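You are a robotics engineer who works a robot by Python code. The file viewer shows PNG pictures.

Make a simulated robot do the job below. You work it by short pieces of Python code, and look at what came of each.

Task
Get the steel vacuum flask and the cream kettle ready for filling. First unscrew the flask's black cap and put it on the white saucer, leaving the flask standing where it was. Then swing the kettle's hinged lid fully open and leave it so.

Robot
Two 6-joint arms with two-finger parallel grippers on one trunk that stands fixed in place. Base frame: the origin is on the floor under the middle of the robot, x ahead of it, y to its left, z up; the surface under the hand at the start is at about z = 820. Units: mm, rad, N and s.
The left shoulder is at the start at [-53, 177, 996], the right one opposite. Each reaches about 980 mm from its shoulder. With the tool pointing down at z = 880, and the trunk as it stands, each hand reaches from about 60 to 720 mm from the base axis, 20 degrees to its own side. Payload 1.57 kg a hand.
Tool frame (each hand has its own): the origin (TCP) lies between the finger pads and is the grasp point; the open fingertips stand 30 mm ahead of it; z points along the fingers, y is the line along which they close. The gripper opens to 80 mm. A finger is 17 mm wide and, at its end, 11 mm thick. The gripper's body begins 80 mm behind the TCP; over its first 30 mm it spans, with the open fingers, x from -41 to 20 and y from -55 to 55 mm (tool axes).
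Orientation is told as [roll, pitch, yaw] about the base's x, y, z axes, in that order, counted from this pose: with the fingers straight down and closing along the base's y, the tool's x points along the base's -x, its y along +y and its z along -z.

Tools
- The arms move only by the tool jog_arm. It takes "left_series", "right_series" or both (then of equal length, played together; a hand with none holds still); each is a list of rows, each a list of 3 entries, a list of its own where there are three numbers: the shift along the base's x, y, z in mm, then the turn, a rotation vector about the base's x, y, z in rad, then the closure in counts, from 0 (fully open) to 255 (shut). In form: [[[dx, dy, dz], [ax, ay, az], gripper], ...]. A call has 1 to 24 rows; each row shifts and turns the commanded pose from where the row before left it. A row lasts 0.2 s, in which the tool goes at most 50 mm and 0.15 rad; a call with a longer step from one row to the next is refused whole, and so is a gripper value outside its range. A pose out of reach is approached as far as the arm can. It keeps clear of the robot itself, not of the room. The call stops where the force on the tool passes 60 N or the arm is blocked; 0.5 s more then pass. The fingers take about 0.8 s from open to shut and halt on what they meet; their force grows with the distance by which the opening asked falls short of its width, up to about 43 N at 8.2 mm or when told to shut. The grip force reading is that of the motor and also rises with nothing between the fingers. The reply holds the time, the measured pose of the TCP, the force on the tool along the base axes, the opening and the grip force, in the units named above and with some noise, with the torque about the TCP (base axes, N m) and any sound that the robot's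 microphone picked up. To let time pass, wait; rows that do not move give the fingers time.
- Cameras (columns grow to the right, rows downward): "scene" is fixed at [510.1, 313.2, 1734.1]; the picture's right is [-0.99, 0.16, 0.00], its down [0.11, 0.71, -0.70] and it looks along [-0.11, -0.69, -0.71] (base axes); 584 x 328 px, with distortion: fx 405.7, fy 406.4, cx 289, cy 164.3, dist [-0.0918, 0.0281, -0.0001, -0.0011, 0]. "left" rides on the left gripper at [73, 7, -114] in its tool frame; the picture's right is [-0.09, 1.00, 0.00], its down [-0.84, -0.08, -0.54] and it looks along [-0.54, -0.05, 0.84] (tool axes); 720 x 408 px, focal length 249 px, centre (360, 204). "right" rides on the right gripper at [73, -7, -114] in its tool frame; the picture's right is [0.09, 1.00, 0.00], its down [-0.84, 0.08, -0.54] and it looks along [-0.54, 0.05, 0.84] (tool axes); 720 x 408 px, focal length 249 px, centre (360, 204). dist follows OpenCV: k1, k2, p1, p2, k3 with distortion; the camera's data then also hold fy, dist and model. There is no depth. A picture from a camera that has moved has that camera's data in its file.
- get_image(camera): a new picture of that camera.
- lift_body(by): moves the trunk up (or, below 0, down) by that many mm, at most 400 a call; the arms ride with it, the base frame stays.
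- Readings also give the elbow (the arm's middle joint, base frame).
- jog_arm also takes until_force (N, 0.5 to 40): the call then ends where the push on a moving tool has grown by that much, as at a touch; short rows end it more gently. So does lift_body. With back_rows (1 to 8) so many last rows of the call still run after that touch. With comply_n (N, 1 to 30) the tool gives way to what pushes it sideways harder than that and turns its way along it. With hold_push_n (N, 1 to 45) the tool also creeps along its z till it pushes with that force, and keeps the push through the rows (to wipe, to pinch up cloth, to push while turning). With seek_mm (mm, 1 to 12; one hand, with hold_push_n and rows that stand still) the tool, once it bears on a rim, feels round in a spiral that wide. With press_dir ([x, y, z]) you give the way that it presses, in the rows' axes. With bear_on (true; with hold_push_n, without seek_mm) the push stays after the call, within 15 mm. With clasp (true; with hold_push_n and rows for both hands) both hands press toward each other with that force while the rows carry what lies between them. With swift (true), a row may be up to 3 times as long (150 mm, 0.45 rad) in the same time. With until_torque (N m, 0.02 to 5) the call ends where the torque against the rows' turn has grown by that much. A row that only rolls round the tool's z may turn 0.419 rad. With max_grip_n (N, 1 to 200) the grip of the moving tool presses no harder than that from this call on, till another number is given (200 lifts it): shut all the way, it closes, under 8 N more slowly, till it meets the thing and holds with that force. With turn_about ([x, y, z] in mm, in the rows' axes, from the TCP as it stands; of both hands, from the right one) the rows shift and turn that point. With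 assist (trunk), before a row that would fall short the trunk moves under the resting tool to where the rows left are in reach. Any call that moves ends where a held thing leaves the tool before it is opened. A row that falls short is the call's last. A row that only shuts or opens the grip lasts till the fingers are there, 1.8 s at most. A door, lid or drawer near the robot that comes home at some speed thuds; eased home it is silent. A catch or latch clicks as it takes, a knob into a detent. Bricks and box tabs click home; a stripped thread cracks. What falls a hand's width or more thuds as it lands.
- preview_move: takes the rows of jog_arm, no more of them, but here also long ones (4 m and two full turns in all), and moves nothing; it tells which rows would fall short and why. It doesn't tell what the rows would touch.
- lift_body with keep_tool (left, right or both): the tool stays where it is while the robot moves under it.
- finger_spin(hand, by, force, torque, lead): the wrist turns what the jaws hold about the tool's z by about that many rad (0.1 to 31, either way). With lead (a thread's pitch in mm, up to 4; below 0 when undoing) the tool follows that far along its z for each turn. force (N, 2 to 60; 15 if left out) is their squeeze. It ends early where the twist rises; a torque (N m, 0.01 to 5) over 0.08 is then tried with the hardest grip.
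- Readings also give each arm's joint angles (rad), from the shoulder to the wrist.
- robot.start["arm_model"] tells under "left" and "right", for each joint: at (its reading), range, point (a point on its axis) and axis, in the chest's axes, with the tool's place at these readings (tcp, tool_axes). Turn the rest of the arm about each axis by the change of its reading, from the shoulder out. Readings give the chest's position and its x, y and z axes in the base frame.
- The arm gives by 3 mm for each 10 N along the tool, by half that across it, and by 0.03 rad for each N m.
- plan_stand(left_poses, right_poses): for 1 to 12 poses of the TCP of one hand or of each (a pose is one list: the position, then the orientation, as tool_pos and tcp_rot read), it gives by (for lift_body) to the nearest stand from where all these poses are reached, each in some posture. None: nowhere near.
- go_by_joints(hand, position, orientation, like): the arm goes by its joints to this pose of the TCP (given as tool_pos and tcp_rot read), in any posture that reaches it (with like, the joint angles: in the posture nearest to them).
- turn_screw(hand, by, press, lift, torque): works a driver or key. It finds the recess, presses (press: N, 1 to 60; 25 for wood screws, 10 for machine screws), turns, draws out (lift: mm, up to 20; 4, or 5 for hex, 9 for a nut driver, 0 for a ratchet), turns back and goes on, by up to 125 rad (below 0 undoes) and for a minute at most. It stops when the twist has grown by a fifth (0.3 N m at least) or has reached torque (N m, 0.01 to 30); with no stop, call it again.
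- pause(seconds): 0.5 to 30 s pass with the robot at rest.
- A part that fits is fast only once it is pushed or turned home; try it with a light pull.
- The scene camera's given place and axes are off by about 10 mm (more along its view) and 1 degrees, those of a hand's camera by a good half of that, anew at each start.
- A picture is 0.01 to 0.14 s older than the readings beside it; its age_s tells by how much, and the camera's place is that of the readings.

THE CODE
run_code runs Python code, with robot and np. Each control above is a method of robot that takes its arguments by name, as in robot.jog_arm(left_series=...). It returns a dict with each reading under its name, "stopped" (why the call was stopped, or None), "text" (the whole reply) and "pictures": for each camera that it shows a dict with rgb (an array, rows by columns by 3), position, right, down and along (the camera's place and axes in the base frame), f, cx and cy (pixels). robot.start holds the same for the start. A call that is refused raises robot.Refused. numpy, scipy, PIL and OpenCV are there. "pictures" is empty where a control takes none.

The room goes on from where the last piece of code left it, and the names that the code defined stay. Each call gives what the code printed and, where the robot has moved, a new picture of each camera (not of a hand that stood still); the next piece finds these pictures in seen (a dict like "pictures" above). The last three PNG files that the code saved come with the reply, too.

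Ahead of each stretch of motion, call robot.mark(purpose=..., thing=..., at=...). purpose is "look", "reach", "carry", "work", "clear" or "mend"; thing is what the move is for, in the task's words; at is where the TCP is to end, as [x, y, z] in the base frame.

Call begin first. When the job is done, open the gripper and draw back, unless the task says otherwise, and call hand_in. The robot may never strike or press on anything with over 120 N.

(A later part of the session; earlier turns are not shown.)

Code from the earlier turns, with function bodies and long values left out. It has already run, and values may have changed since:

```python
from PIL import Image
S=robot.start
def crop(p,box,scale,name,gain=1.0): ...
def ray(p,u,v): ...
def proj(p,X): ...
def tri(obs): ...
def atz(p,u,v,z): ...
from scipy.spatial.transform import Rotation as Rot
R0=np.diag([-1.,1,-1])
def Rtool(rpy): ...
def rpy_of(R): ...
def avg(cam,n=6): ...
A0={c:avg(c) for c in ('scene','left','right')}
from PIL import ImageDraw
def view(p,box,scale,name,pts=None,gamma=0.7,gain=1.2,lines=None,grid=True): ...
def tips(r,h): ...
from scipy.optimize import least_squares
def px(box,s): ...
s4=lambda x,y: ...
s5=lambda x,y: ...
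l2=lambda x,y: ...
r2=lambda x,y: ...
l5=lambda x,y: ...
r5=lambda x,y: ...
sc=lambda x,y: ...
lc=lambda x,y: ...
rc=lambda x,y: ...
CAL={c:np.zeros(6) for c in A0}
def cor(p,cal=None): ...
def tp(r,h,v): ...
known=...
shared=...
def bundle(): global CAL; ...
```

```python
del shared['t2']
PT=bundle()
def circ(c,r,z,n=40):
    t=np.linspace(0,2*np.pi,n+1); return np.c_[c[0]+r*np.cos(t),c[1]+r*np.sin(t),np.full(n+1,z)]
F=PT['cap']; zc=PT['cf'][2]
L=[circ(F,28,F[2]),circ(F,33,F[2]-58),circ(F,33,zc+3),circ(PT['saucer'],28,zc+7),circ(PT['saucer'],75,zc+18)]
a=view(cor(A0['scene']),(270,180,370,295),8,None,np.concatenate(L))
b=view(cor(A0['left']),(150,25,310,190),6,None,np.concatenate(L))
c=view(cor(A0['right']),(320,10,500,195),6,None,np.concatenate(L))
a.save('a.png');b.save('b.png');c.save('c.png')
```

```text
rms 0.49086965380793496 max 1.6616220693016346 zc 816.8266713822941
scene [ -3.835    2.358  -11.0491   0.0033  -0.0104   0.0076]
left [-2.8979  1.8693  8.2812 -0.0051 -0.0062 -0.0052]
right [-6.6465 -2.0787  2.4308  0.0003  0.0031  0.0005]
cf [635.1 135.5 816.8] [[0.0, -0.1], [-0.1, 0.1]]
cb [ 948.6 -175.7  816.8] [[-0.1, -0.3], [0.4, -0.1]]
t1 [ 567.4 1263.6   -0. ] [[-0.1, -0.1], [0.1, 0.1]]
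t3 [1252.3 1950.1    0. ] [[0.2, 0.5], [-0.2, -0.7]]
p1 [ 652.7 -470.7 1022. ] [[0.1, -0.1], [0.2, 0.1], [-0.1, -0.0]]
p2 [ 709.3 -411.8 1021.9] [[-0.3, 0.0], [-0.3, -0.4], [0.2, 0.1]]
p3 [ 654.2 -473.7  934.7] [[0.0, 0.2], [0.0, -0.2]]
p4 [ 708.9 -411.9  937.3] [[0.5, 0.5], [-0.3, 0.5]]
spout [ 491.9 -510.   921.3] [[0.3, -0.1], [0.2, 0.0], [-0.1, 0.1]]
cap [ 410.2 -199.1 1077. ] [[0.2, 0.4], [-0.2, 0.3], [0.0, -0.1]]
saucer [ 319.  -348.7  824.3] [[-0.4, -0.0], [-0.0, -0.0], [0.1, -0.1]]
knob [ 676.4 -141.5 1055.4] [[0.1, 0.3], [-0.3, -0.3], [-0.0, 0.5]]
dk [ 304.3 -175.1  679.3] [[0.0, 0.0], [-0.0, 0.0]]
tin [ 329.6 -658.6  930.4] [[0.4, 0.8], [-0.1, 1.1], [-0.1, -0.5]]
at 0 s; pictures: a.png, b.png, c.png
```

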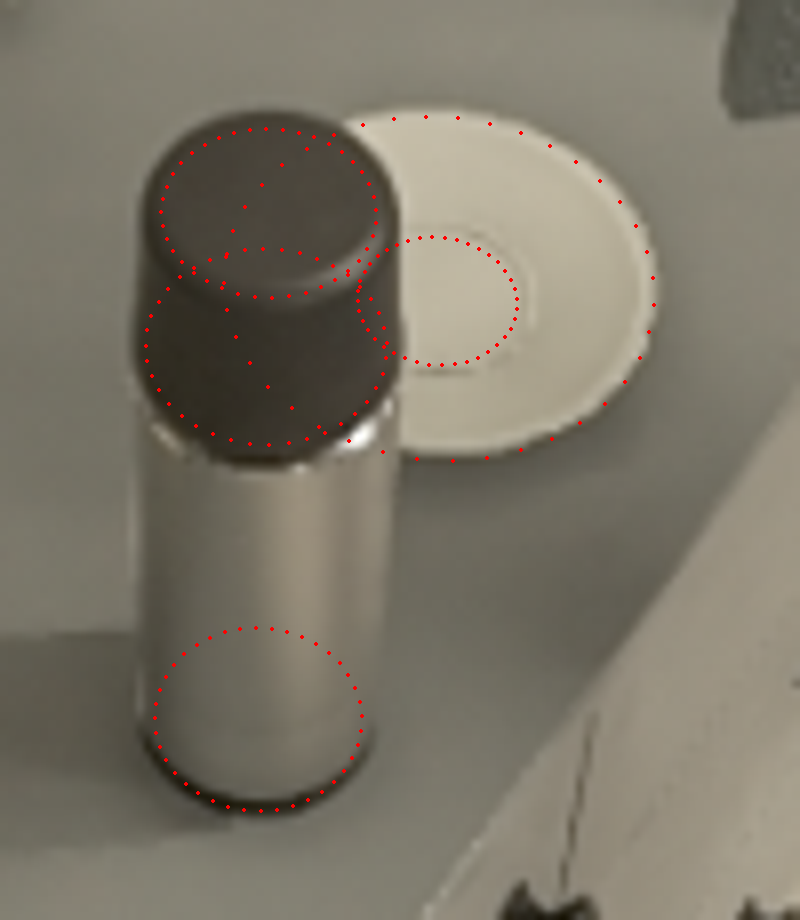

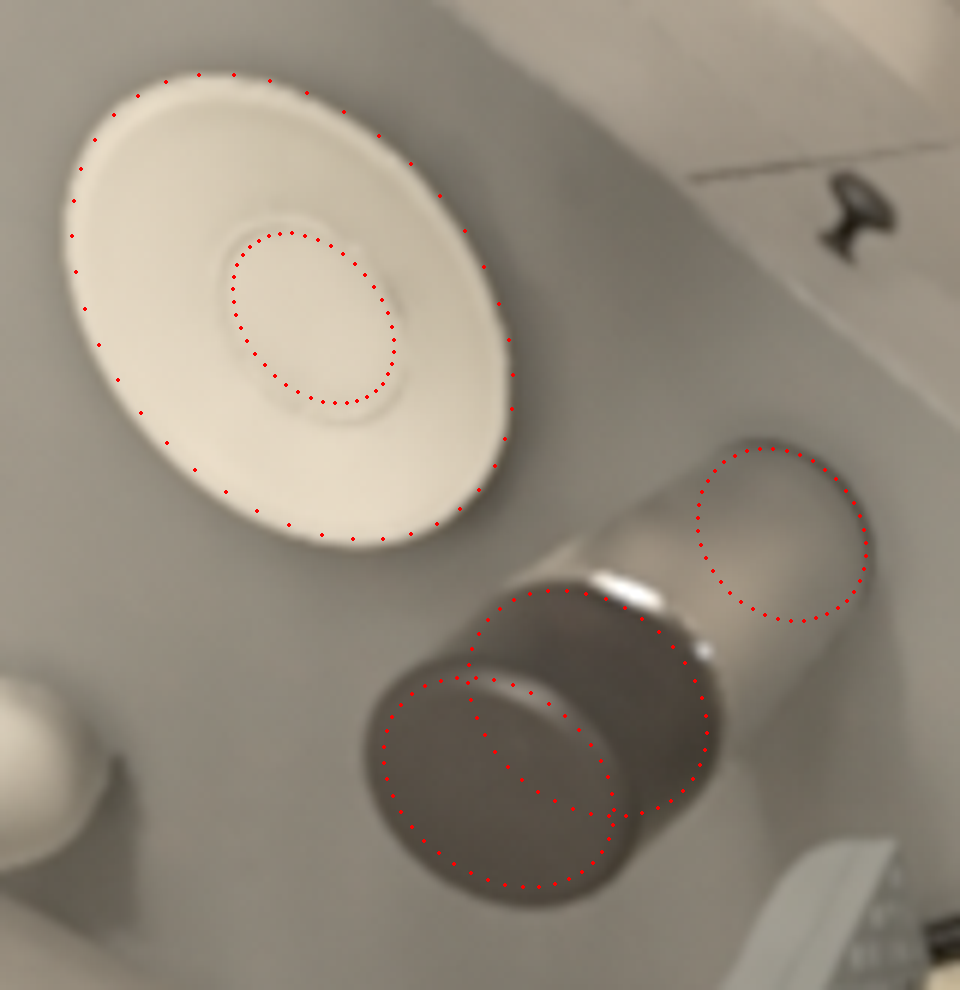

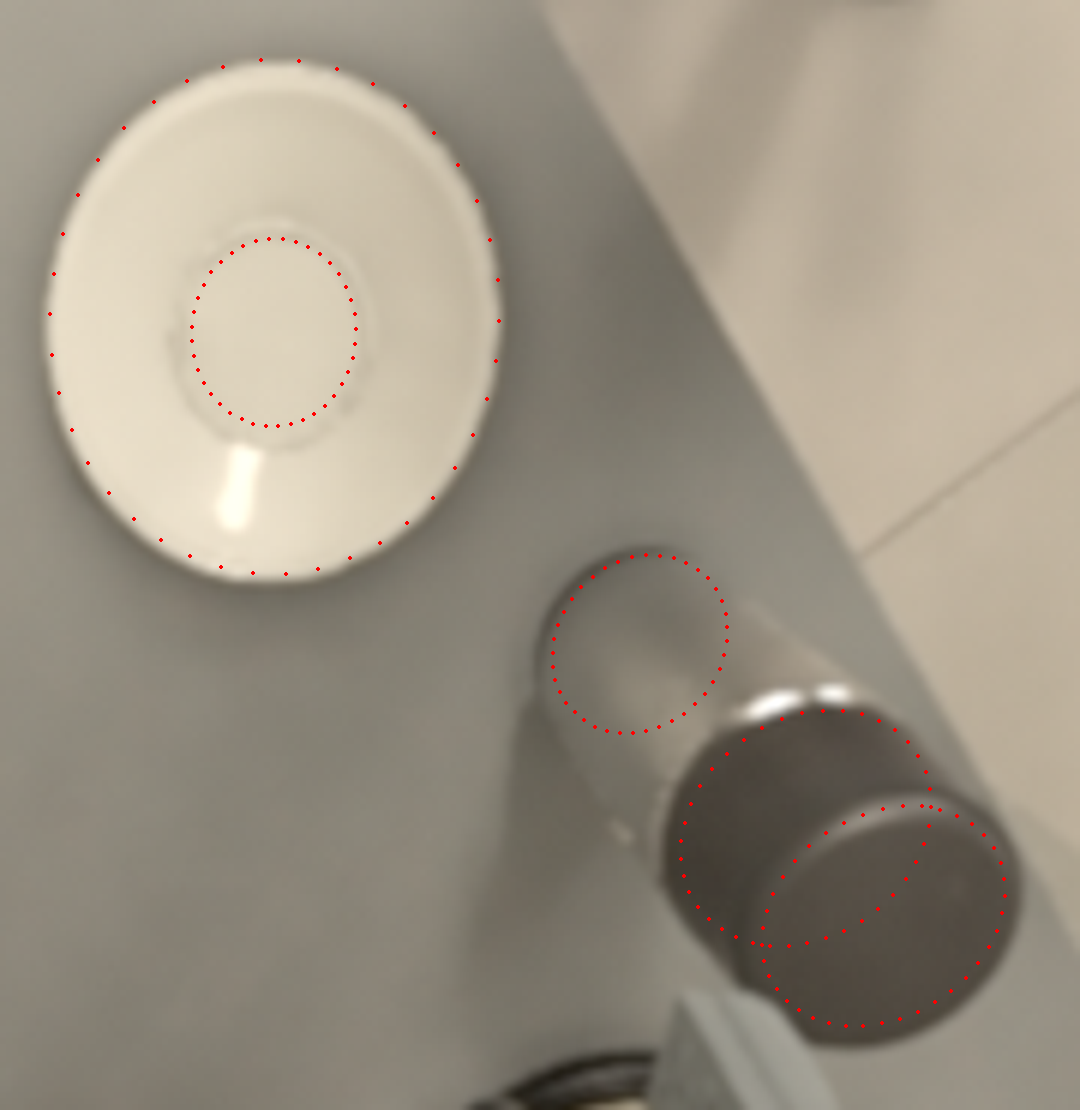

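```python
last=S
def pose(h,r=None):
    r=r or last; return np.array(r[h+'_tool_pos'],float),Rtool(r[h+'_tcp_rot'])
def ease(n):
    t=np.linspace(0,1,n+1); v=np.minimum(1,np.minimum(t[1:]-.5/n,1-t[1:]+.5/n)/.25+.1); return np.r_[0,np.cumsum(v)/v.sum()]
def rows_from(poses,g):
    out=[]
    for i in range(1,len(poses)):
        gi=g[i-1] if hasattr(g,'__len__') else g
        out.append([(poses[i][0]-poses[i-1][0]).tolist(),Rot.from_matrix(poses[i][1]@poses[i-1][1].T).as_rotvec().tolist(),int(gi)])
    return out
def path(h,P,R=None,g=0,n=None,via=None,start=None):
    p0,Ra=start or pose(h); P=np.array(P,float); R=Ra if R is None else R
    w=Rot.from_matrix(R@Ra.T).as_rotvec()
    def mk(n):
        ps=[]
        for s in ease(n):
            p=p0+(P-p0)*s if via is None else (1-s)**2*p0+2*s*(1-s)*np.array(via)+s*s*P
            ps.append((p,Rot.from_rotvec(w*s).as_matrix()@Ra))
        return rows_from(ps,g)
    if n: return mk(n)
    for n in range(2,25):
        rs=mk(n)
        if max(np.linalg.norm(r[0]) for r in rs)<40 and max(np.linalg.norm(r[1]) for r in rs)<.13: break
    return rs
def brief(r):
    print('stopped:',r['stopped'],'clock',r.get('clock'))
    for h in('left','right'):
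        print(h,*[r.get(h+'_'+k) for k in('tool_pos','tcp_rot','ft_force','moment','finger_gap','gripper_force','joint angles')])
    print([l for l in r['text'].split('\n') if not l.startswith(('left_','right_','clock','chest axes'))])
def jog(**k):
    global last
    r=robot.jog_arm(**k); last=r; brief(r); return r
psi=np.radians(-40); dirL=np.array([np.cos(psi),np.sin(psi),0])
RL=Rtool([0,-np.radians(65),psi]); print(RL.round(2))
Fc=np.array([410.2,-199.1,0])
preL=Fc-95*dirL+[0,0,915]
preR=Fc+[0,0,1140]
rl=path('left',preL,RL,0,n=16); rr=path('right',preR,Rtool([0,0,0]),0,n=16)
print(max(np.linalg.norm(r[0]) for r in rl),max(np.linalg.norm(r[1]) for r in rl))
print(robot.preview_move(left_series=rl+[[(90*dirL+[0,0,-15]).tolist(),[0,0,0],0]],right_series=rr+[[[0,0,-75],[0,0,0],0]]))
```

```text
[[-0.32  0.64  0.69]
 [ 0.27  0.77 -0.58]
 [-0.91  0.   -0.42]]
33.792393132729465 0.10249126210906626
{'stopped': None, 'text': 'every row is in reach', 'every row is in reach': '', 'pictures': {}}
at 0 s; pictures: scene
```

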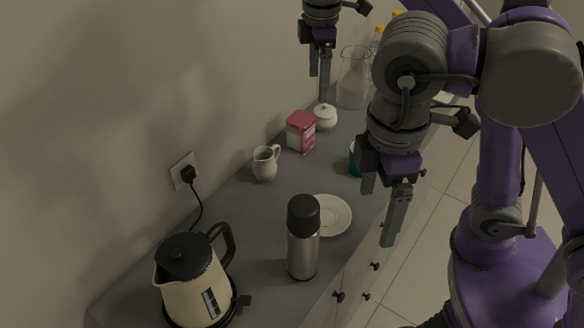

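```python
robot.mark(purpose='reach',thing='steel vacuum flask (left hand) and its black cap (right hand)',at=preL.tolist())
r=jog(left_series=rl,right_series=rr)
def snap(cams=('scene','left','right'),n=4):
    o={}
    for c in cams: o[c]=avg(c,n); o[c]['cam']=c
    return o
A1=snap(); S1=last
def flaskpts(F,top=1077): return np.concatenate([circ(F,33.3,top-4),circ(F,36.8,top-60),circ(F,37.6,zc+5),circ(F,37.6,900)])
view(cor(A1['scene']),(130,60,450,328),4,'a.png',np.r_[tips(S1,'left'),tips(S1,'right')])
view(cor(A1['left']),(0,0,720,408),2,'b.png',np.r_[flaskpts(Fc),tips(S1,'left')])
view(cor(A1['right']),(0,0,720,408),2,'c.png',np.r_[flaskpts(Fc),tips(S1,'right')])
```

```text
stopped: None clock 3.7
left [337.5, -137.2, 914.7] [0.006, -1.133, -0.701] [-0.5, 0.8, 0.0] [-0.01, -0.02, 0.01] 80.3 0.1 [-0.672, 0.206, 0.0, 2.726, -0.035, 0.33, -0.059]
right [409.7, -198.0, 1139.4] [-0.001, -0.001, -0.001] [-0.1, 0.2, -0.3] [0.0, 0.03, -0.01] 79.9 0.1 [0.052, 0.007, 0.0, 1.309, 0.005, 1.431, -0.051]
["left joints allow a turn about the tool's z of: [2.967, -2.967]", "right joints allow a turn about the tool's z of: [2.967, -2.967]", 'trunk travel left (down, up): [-278.0, 50.0]', 'chest position: [-82.9, -0.2, 999.9]']
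at 4 s; pictures: scene, right, left, a.png, b.png, c.png
```

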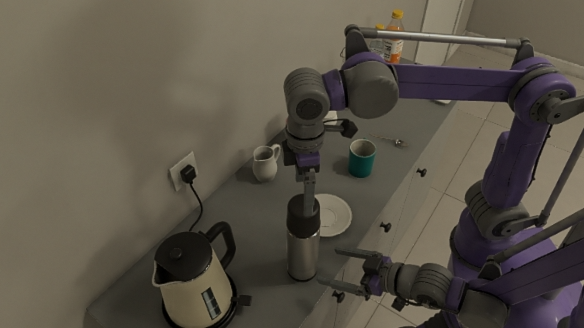

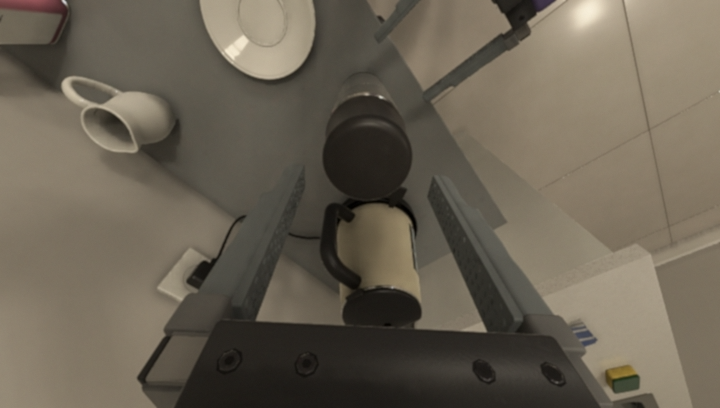

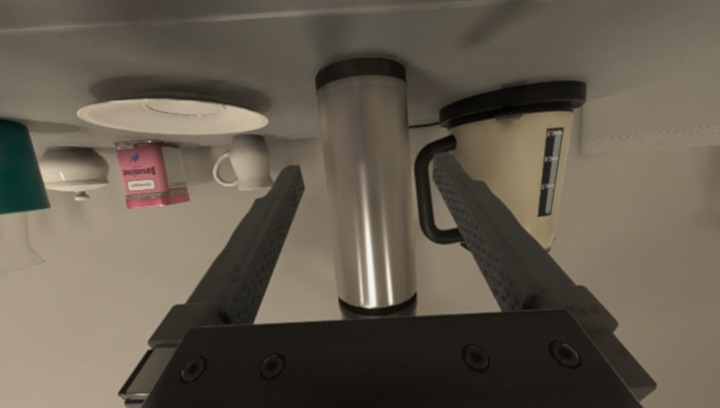

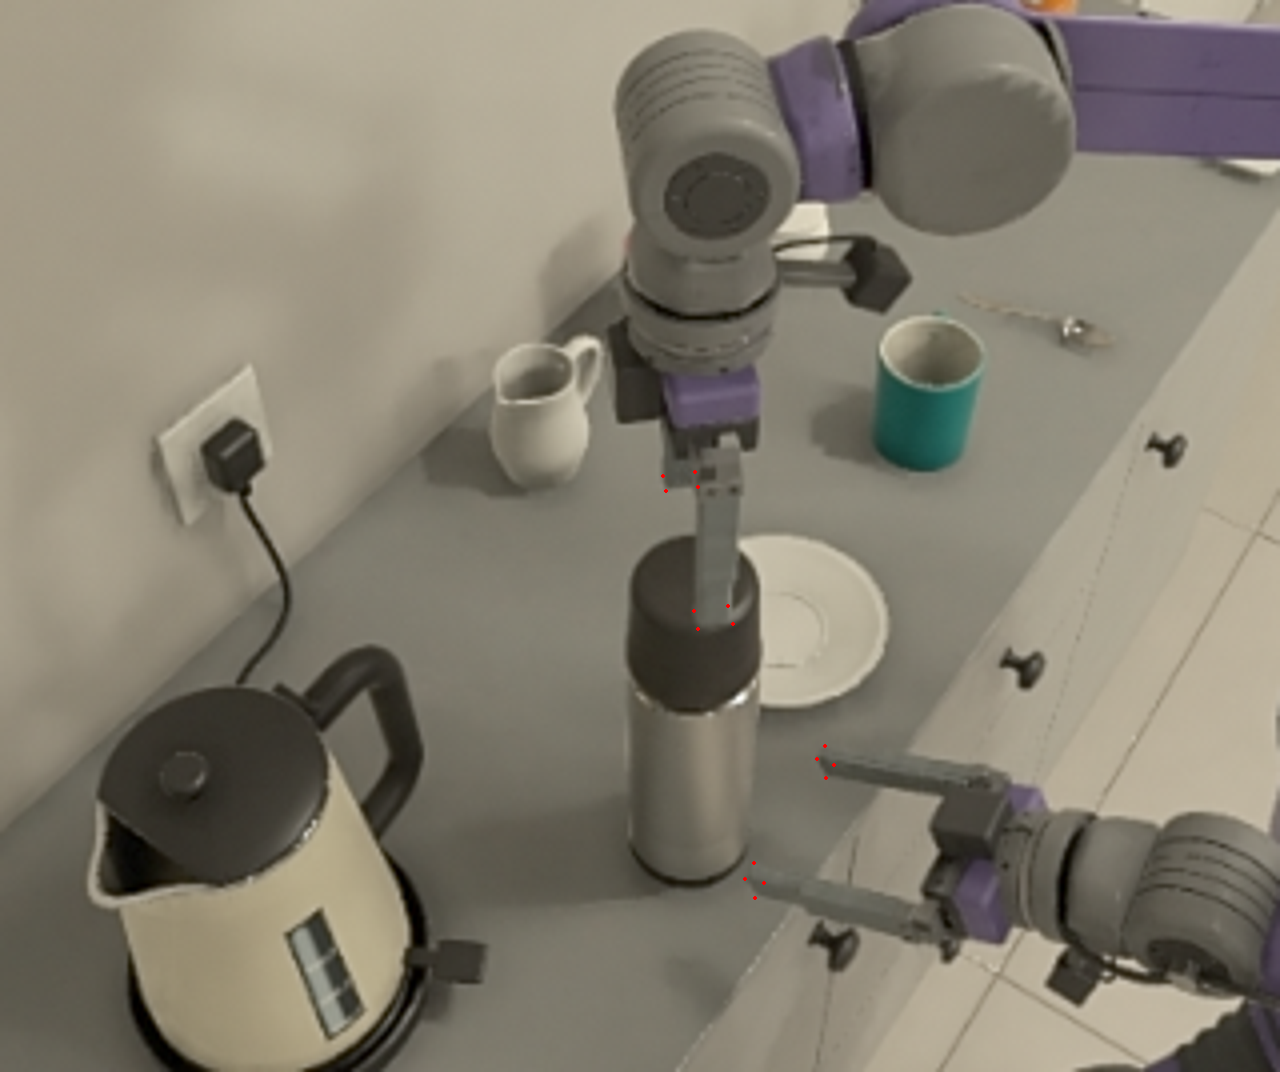

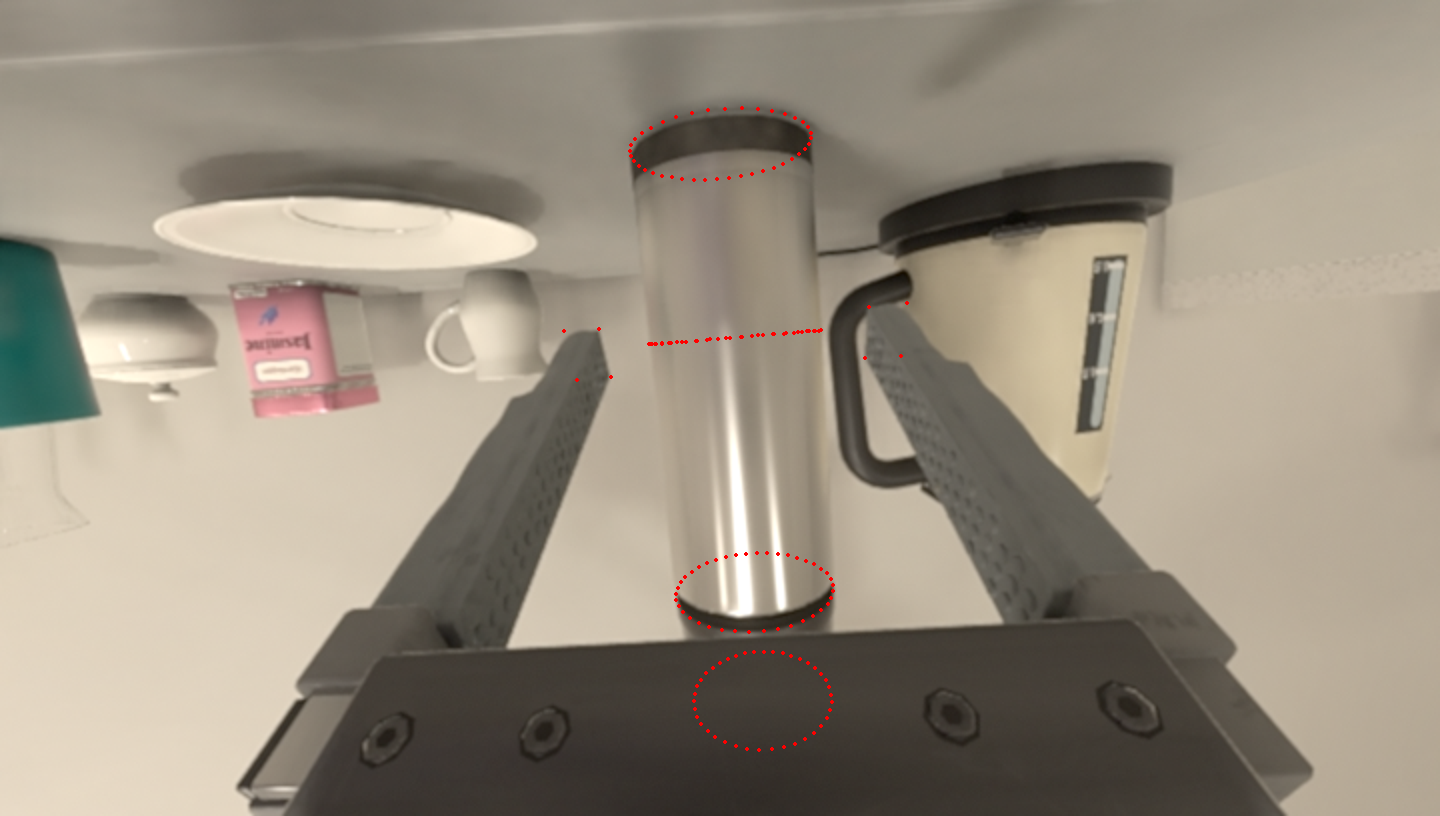

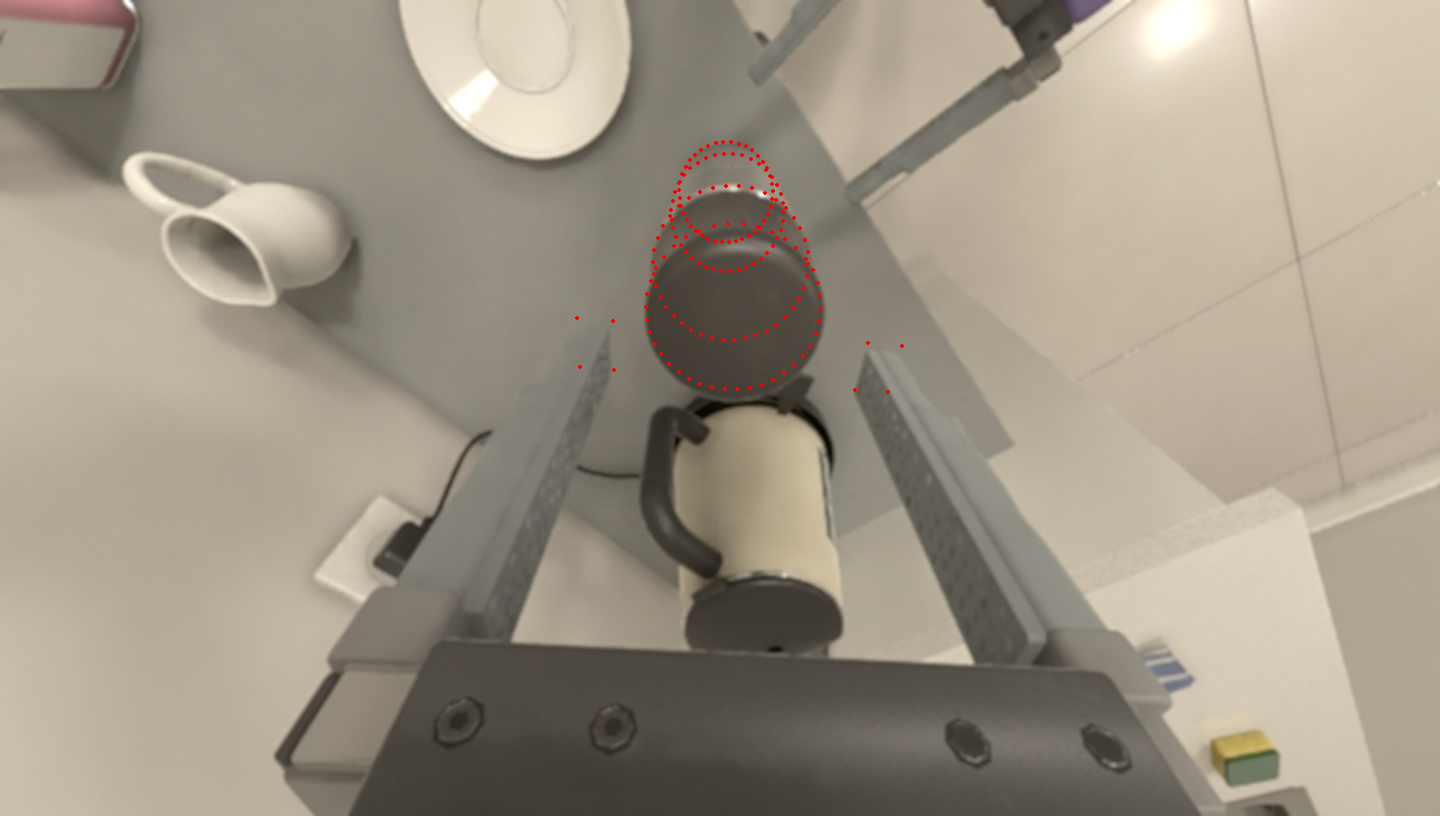

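```python
view(cor(A1['left']),(280,40,460,330),5,'a.png')
view(cor(A1['right']),(280,10,460,330),5,'b.png')
view(cor(A1['scene']),(270,160,400,310),8,'c.png')
```

```text
at 4 s; pictures: a.png, b.png, c.png
```

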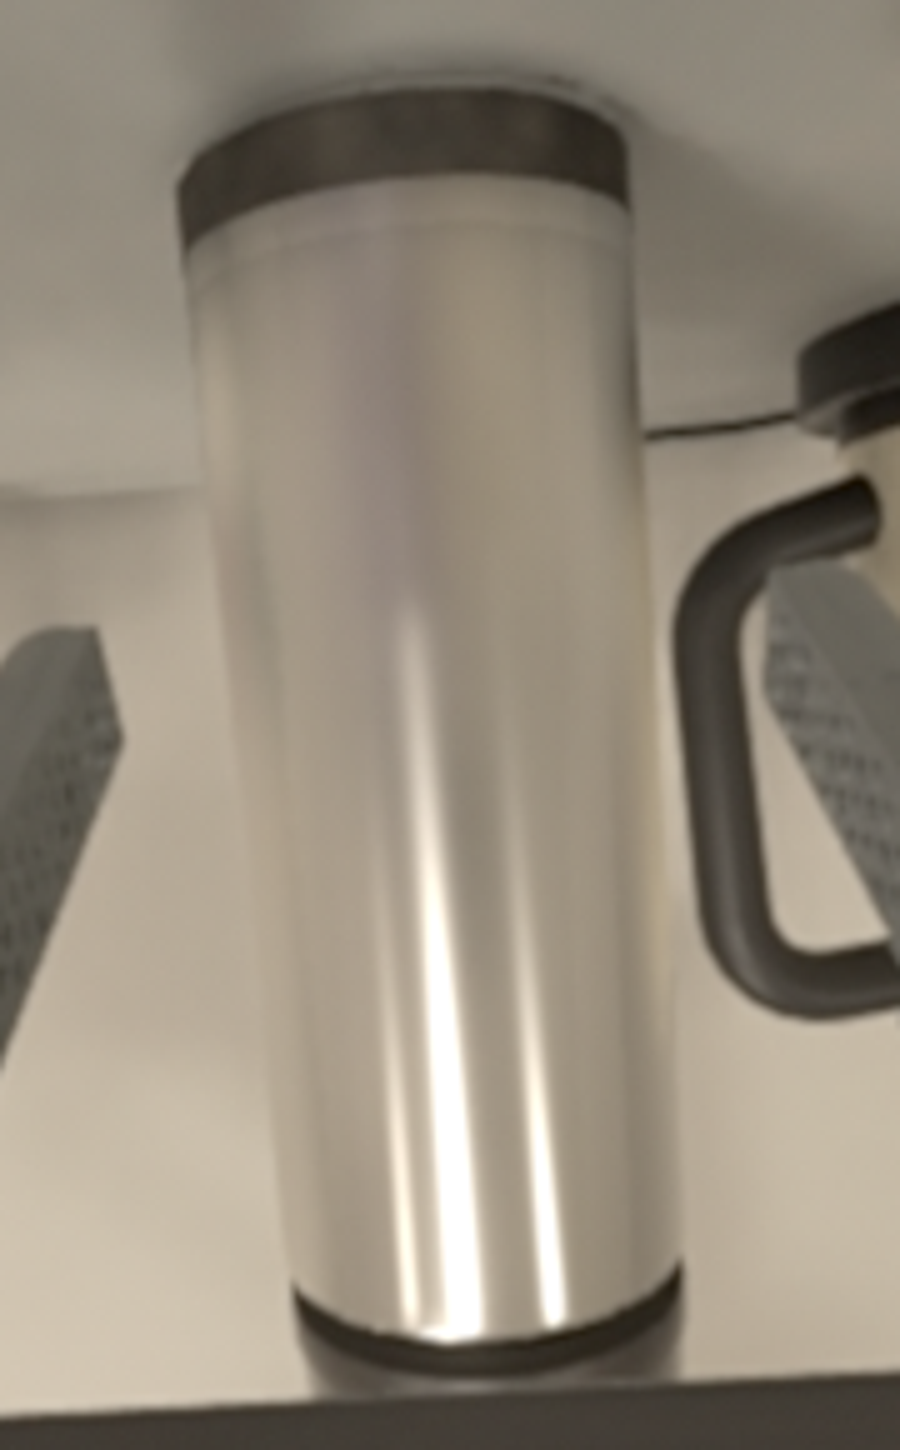

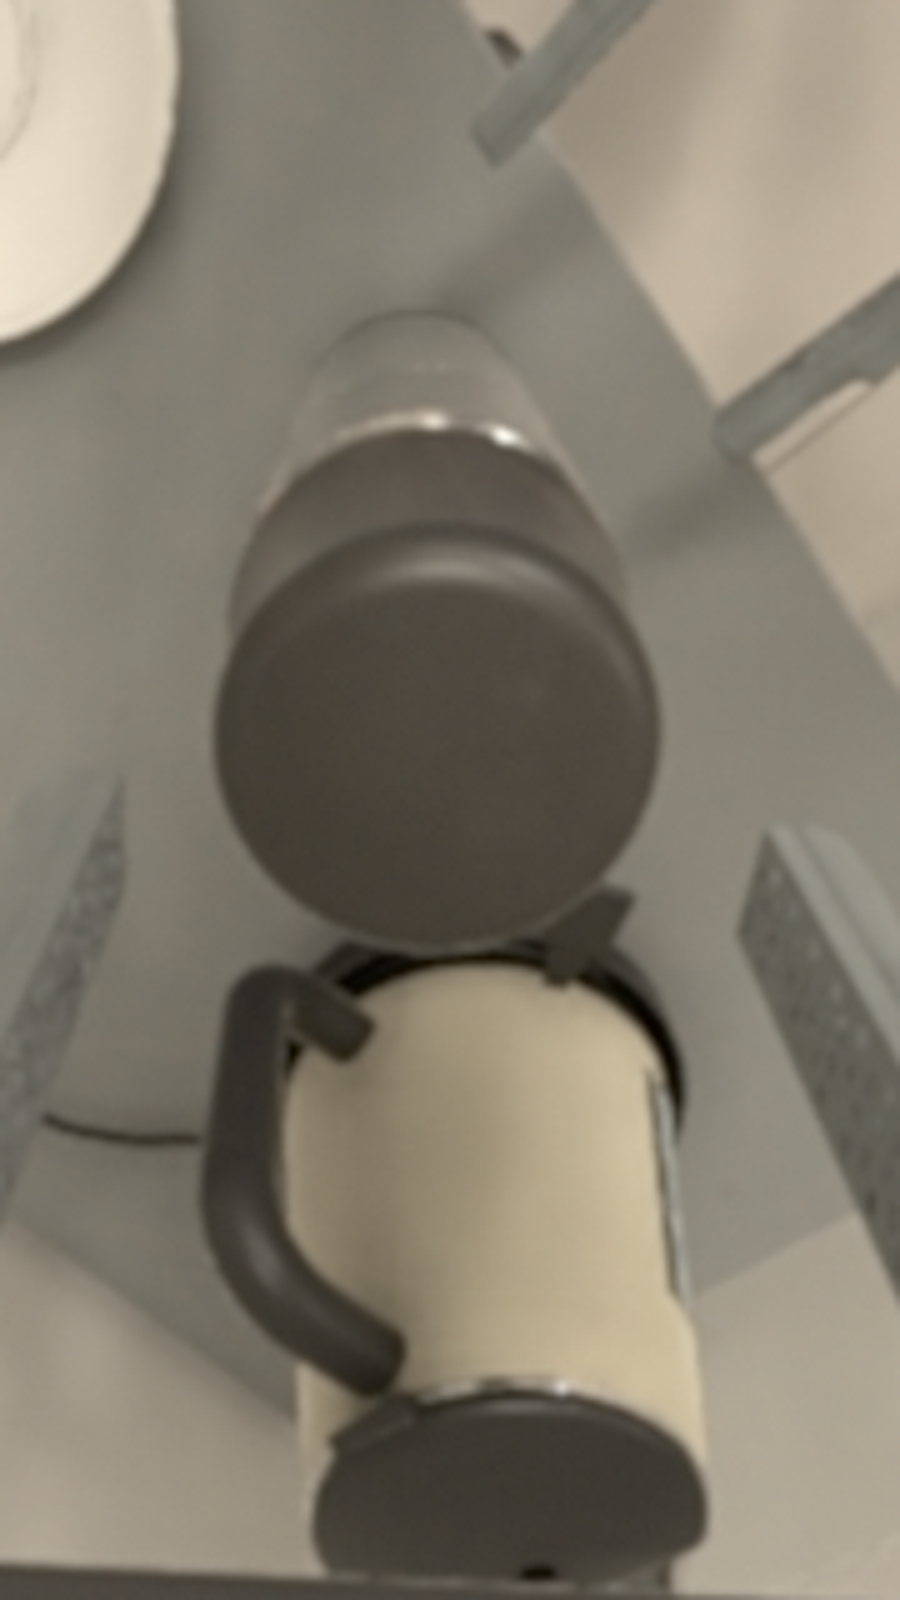

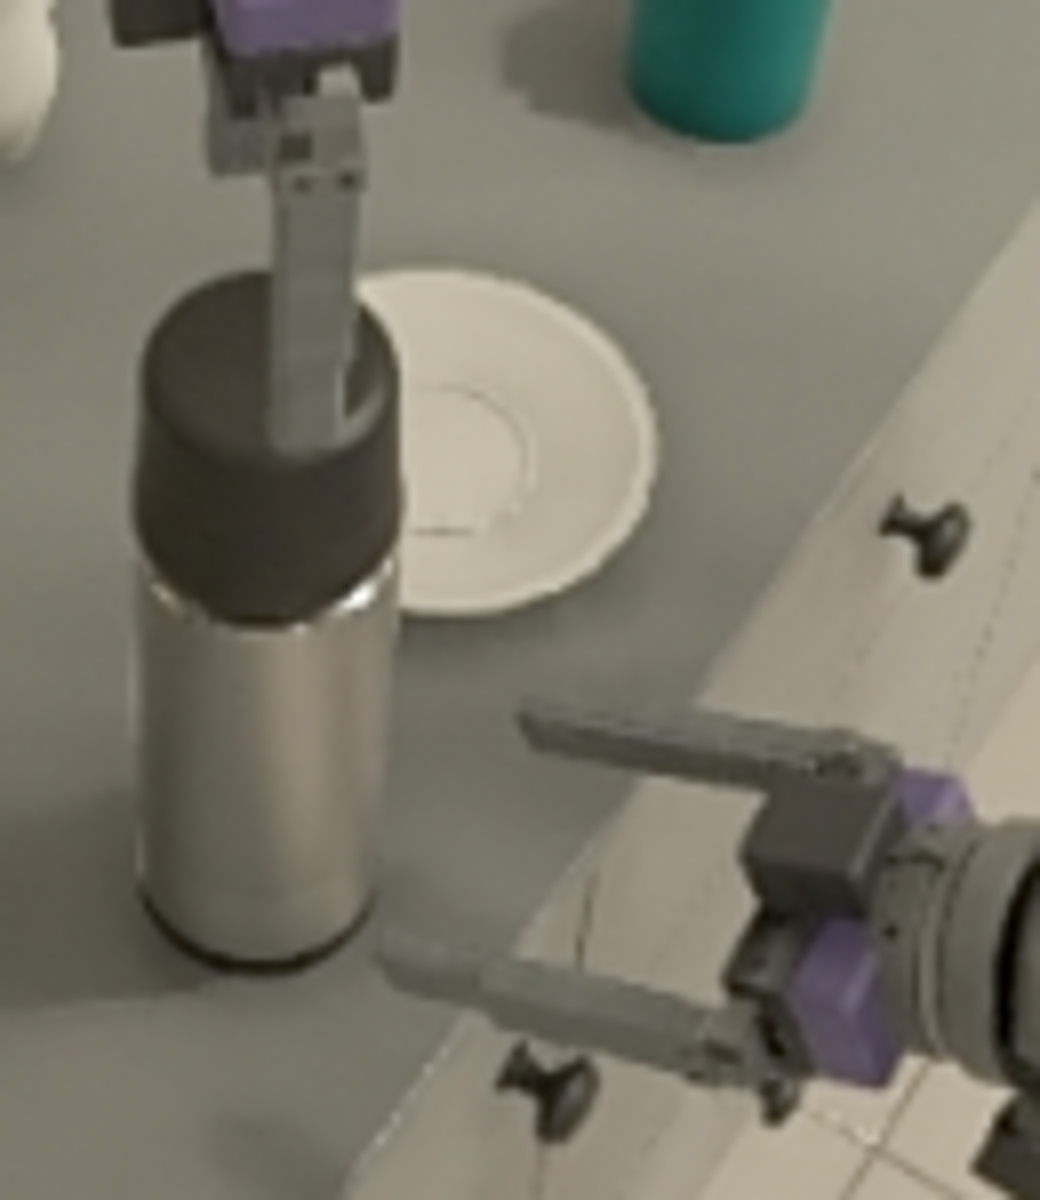

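```python
def mk(p,box,s): return lambda x,y:(p,)+px(box,s)(x,y)
L1=mk(A1['left'],(280,40),5);R1=mk(A1['right'],(280,10),5);C1=mk(A1['scene'],(270,160),8)
L12=mk(A1['left'],(0,0),2);R12=mk(A1['right'],(0,0),2)
C0=mk(A0['scene'],(270,180),8);L0=mk(A0['left'],(150,25),6);R0_=mk(A0['right'],(320,10),6)
known+=[(L1(97,626),tp(S1,'left',[8.5,-40,30]),.7),(L1(126,740),tp(S1,'left',[-8.5,-40,30]),.7),(L1(764,692),tp(S1,'left',[-8.5,40,30]),.7),(L1(772,570),tp(S1,'left',[8.5,40,30]),1),
(R1(770,826),tp(S1,'right',[8.5,40,30]),.7),(R1(737,936),tp(S1,'right',[-8.5,40,30]),.7),(R1(124,772),tp(S1,'right',[8.5,-40,30]),.7),(R1(127,886),tp(S1,'right',[-8.5,-40,30]),.7),
(R1(496,166),tp(S1,'left',[-8.5,-40,30]),1.2),(R1(713,428),tp(S1,'left',[-8.5,40,30]),1.2),(C1(211,176),tp(S1,'right',[-8.5,-40,30]),.6)]
shared['cf'][0].append(R12(1015,445));shared['t1'][0].append(R12(1298,260));shared['t3'][0].append(R12(1343,484))
shared['p1'][0].append(R12(313,577));shared['p3'][0].append(R12(382,495));shared['spout'][0].append(R12(273,301))
circs={'captop':[R1(215,735),R1(661,730),R1(440,950),R1(280,888),R1(600,884),C0(268,110),C0(170,150),C0(365,146),C0(143,200),C0(398,200),L0(364,760),L0(530,908),L0(410,855),L0(390,688),R0_(1022,885),R0_(850,1048),R0_(975,990),R0_(995,815)],
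'capbot':[R1(430,429),R1(300,475),R1(560,474),L1(490,1344),L1(360,1330),L1(620,1310),C0(268,467),C0(170,425),C0(365,425),C0(134,350),C0(403,345),L0(560,580),L0(722,715),L0(670,617),R0_(663,855),R0_(825,702),R0_(720,737)],
'base':[L1(430,88),L1(280,112),L1(560,100),L1(178,195),L1(627,158),C0(258,815),C0(175,785),C0(340,787)],
'saucer':[C0(430,108),C0(658,280),C0(450,456),C0(590,410),C0(580,152),L0(64,230),L0(215,72),L0(514,380),L0(360,547),L0(430,170),L0(160,448),R0_(47,325),R0_(277,60),R0_(501,320),R0_(270,584),L12(153,229),L12(537,242),L12(345,268),L12(345,197),R12(540,160),R12(632,45),R12(400,10)]}
cyl=[L1(187,260),L1(203,490),L1(237,750),L1(274,1100),L1(633,260),L1(646,490),L1(681,1200),C0(133,560),C0(139,700),C0(394,520),C0(379,690)]
def cres(p,C,u,v):
    q=proj(p,C); i=np.argmin(((q[:-1]-[u,v])**2).sum(1)); t=q[(i+1)%(len(q)-1)]-q[(i-1)%(len(q)-1)]; t/=np.linalg.norm(t)
    d=np.array([u,v])-q[i]; return d[0]*t[1]-d[1]*t[0]
def bundle2():
    global CAL
    names=list(shared); cams=('scene','left','right')
    x0=np.r_[np.concatenate([CAL[c] for c in cams]),820,410,-199,37.6,33.3,1073,36.8,1015,37.6,319,-349,76,837,np.concatenate([PT[n] for n in names])]
    def res(x):
        cal={c:x[6*i:6*i+6] for i,c in enumerate(cams)}; o=[]; cache={}
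        def cp(p):
            if id(p) not in cache: cache[id(p)]=cor(p,cal)
            return cache[id(p)]
        o+=list(cal['scene']/np.array([7,7,12,.012,.012,.012]))
        for c in('left','right'): o+=list(cal[c]/np.array([4,4,6,.007,.007,.007]))
        z,fx,fy,rb,rt,zt,rcb,zb,r0,sx,sy,sr,sz=x[18:31]
        o.append((z-820)/5)
        for (p,u,v),X,s in known: o+=list((proj(cp(p),X)[0]-[u,v])/s)
        for i,n in enumerate(names):
            X=x[31+3*i:34+3*i]; ob,zz,s=shared[n]
            for p,u,v in ob: o+=list((proj(cp(p),X)[0]-[u,v])/s)
            if zz=='c': o.append((X[2]-z)/.5)
            elif zz is not None: o.append((X[2]-zz)/1)
        CC={'captop':circ([fx,fy],rt,zt,720),'capbot':circ([fx,fy],rcb,zb,720),'base':circ([fx,fy],r0,z+2,720),'saucer':circ([sx,sy],sr,sz,720)}
        for k in circs:
            for p,u,v in circs[k]: o.append(cres(cp(p),CC[k],u,v)/.6)
        for p,u,v in cyl:
            a,d=ray(cp(p),u,v); d2=d[:2]/np.linalg.norm(d[:2]); w=np.array([fx,fy])-a[:2]
            dist=(w@d2)/np.linalg.norm(d[:2]); o.append((abs(w[0]*d2[1]-w[1]*d2[0])-rb)/dist*p['f']/.5)
        return np.array(o)
    s=least_squares(res,x0,loss='soft_l1',x_scale='jac',max_nfev=40); x=s.x
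    CAL={c:x[6*i:6*i+6] for i,c in enumerate(cams)}
    print('rms',np.sqrt(np.mean(s.fun**2)),'max',abs(s.fun).max())
    for c in CAL: print(c,CAL[c].round(4))
    sd=np.sqrt(np.diag(np.linalg.inv(s.jac.T@s.jac)))
    print(dict(zip('z,fx,fy,rb,rt,zt,rcb,zb,r0,sx,sy,sr,sz'.split(','),zip(x[18:31].round(1).tolist(),sd[18:31].round(1).tolist()))))
    print({n:x[31+3*i:34+3*i].round(1).tolist() for i,n in enumerate(names)})
    return x
X=bundle2()
```

```text
rms 0.8052061112091213 max 3.5107439525573603
scene [ -4.486    0.2768 -11.2305  -0.0004  -0.0097   0.0082]
left [-3.1648  2.0781  7.1031 -0.0048 -0.0028 -0.003 ]
right [-6.7716 -3.7568  2.1204 -0.0016  0.0053  0.0025]
{'z': (821.4, 0.5), 'fx': (410.5, 0.4), 'fy': (-198.3, 0.4), 'rb': (37.3, 0.3), 'rt': (33.3, 0.4), 'zt': (1077.2, 1.2), 'rcb': (35.8, 0.4), 'zb': (1012.2, 0.7), 'r0': (37.5, 0.4), 'sx': (319.4, 0.6), 'sy': (-346.1, 1.0), 'sr': (75.6, 0.4), 'sz': (838.6, 0.6)}
{'cf': [632.7, 137.2, 821.4], 'cb': [946.6, -172.4, 821.3], 't1': [568.9, 1275.7, 0.0], 't3': [1257.8, 1968.4, 0.0], 'p1': [653.3, -470.2, 1019.8], 'p2': [709.6, -411.1, 1020.5], 'p3': [656.0, -472.5, 932.0], 'p4': [709.3, -411.0, 935.8], 'spout': [491.7, -509.7, 917.6], 'cap': [409.8, -198.1, 1076.5], 'saucer': [318.6, -347.2, 822.4], 'knob': [676.7, -140.5, 1055.3], 'dk': [304.1, -173.3, 676.5], 'tin': [329.0, -658.5, 927.2]}
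at 4 s; pictures: none, as the robot has not moved
```

```python
Fc=np.array([410.5,-198.3,0]); zc=821.4
gL=Fc-3*dirL+[0,0,905]
robot.mark(purpose='reach',thing='steel vacuum flask, to hold it still',at=gL.tolist())
rs=path('left',gL,None,0,n=10)
r=jog(left_series=rs+[[[0,0,0],[0,0,0],0],[[0,0,0],[0,0,0],255]])
A2=snap(); S2=last
def flaskpts(F): return np.concatenate([circ(F,33.3,1077.2),circ(F,35.8,1012.2),circ(F,37.5,zc+2)])
view(cor(A2['scene']),(260,160,400,310),7,'a.png',flaskpts(Fc))
view(cor(A2['right']),(280,10,460,230),5,'b.png',flaskpts(Fc))
```

```text
stopped: None clock 7.0
left [407.5, -199.2, 905.2] [-0.014, -1.133, -0.684] [0.7, -0.3, 0.2] [0.03, -0.01, 0.01] 73.9 43.0 [-0.679, 0.389, 0.0, 2.608, -0.044, 0.328, -0.042]
right [409.7, -198.1, 1139.6] [0.0, -0.001, -0.001] [0.4, -0.3, 0.3] [0.01, -0.02, -0.02] 79.9 0.1 [0.052, 0.005, 0.0, 1.309, 0.007, 1.431, -0.052]
["left joints allow a turn about the tool's z of: [2.967, -2.967]", 'trunk travel left (down, up): [-278.0, 50.0]', 'chest position: [-82.8, -0.2, 999.9]']
at 7 s; pictures: scene, left, a.png, b.png
```

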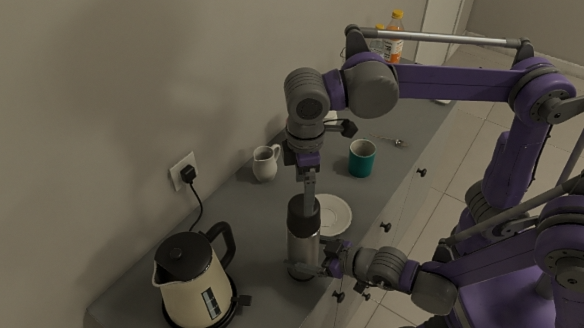

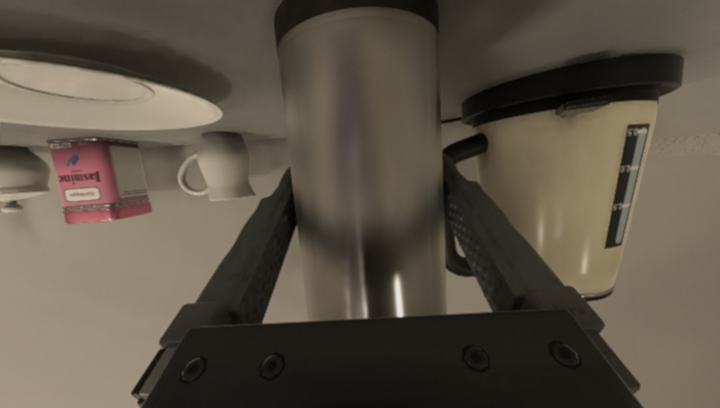

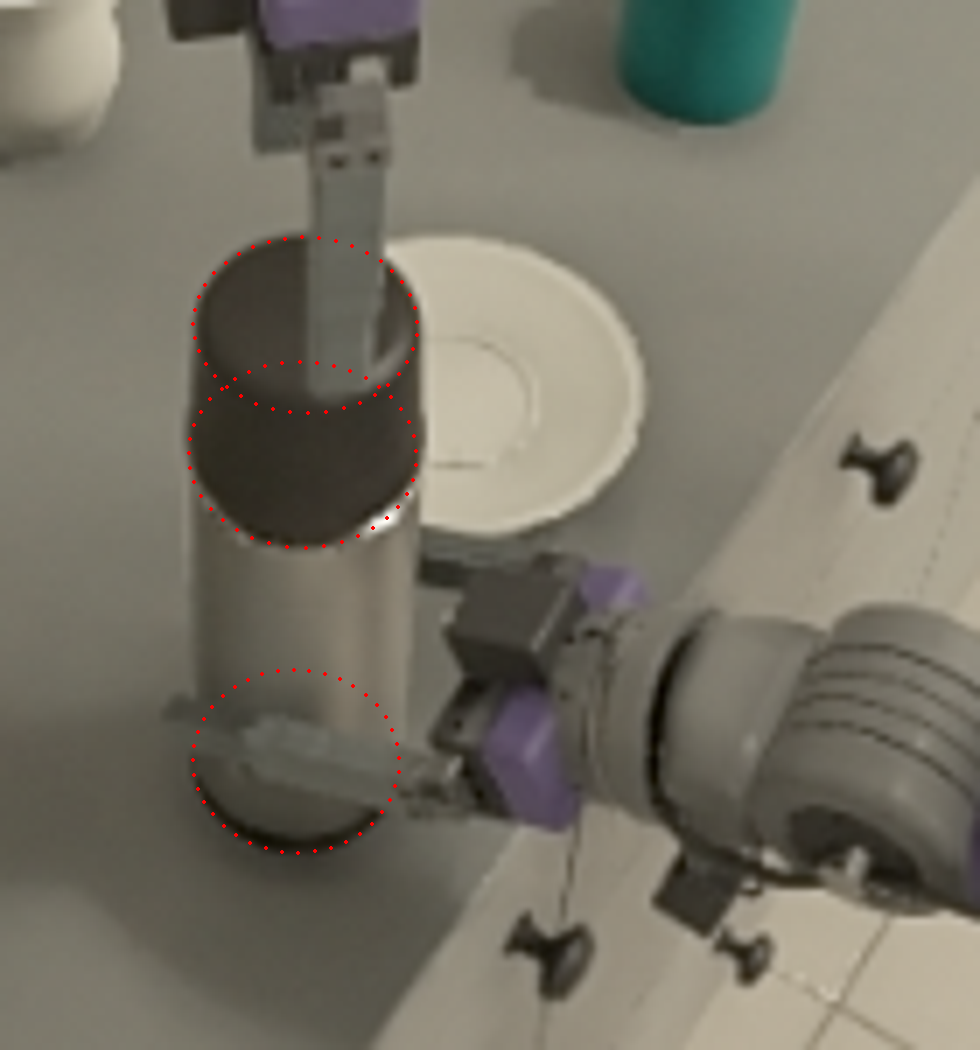

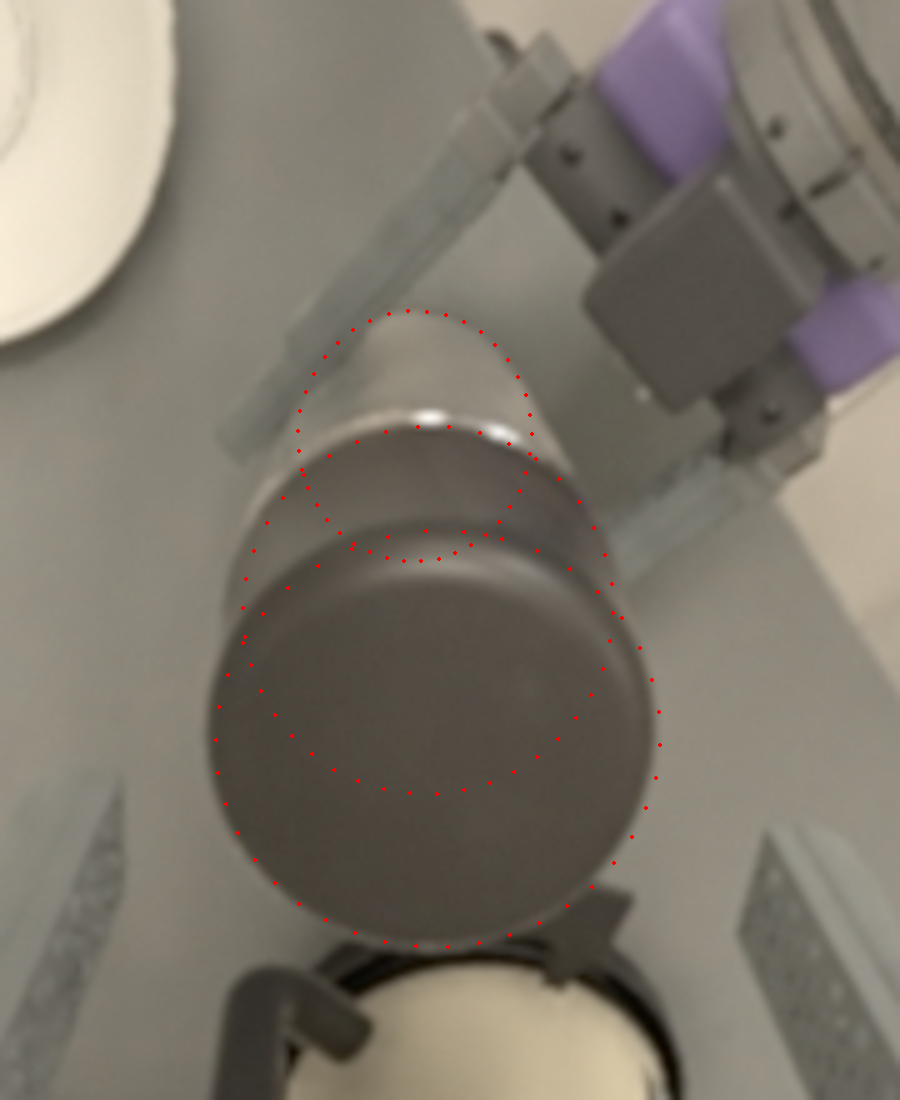

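```python
Fc=np.array([409.9,-199.2,0])
gR=Fc+[0,0,1068]
robot.mark(purpose='reach',thing="flask's black cap",at=gR.tolist())
r=jog(right_series=path('right',gR,Rtool([0,0,0]),0,n=8))
A3=snap(('right','scene')); S3=last
view(cor(A3['right']),(240,60,500,330),4,'b.png',flaskpts(Fc))
```

```text
stopped: None clock 8.9
left [407.5, -199.2, 905.2] [-0.014, -1.133, -0.684] [-0.3, 0.9, 0.0] [0.01, -0.01, 0.04] 73.9 42.3 [-0.679, 0.387, 0.0, 2.606, -0.044, 0.328, -0.042]
right [410.8, -199.7, 1067.9] [0.0, -0.001, -0.001] [-0.8, -0.5, 0.2] [0.0, 0.01, -0.01] 79.9 0.0 [0.054, 0.003, 0.0, 1.534, 0.007, 1.431, -0.052]
["right joints allow a turn about the tool's z of: [2.967, -2.967]", 'trunk travel left (down, up): [-278.0, 50.0]', 'chest position: [-82.8, -0.2, 999.9]']
at 9 s; pictures: scene, right, b.png
```

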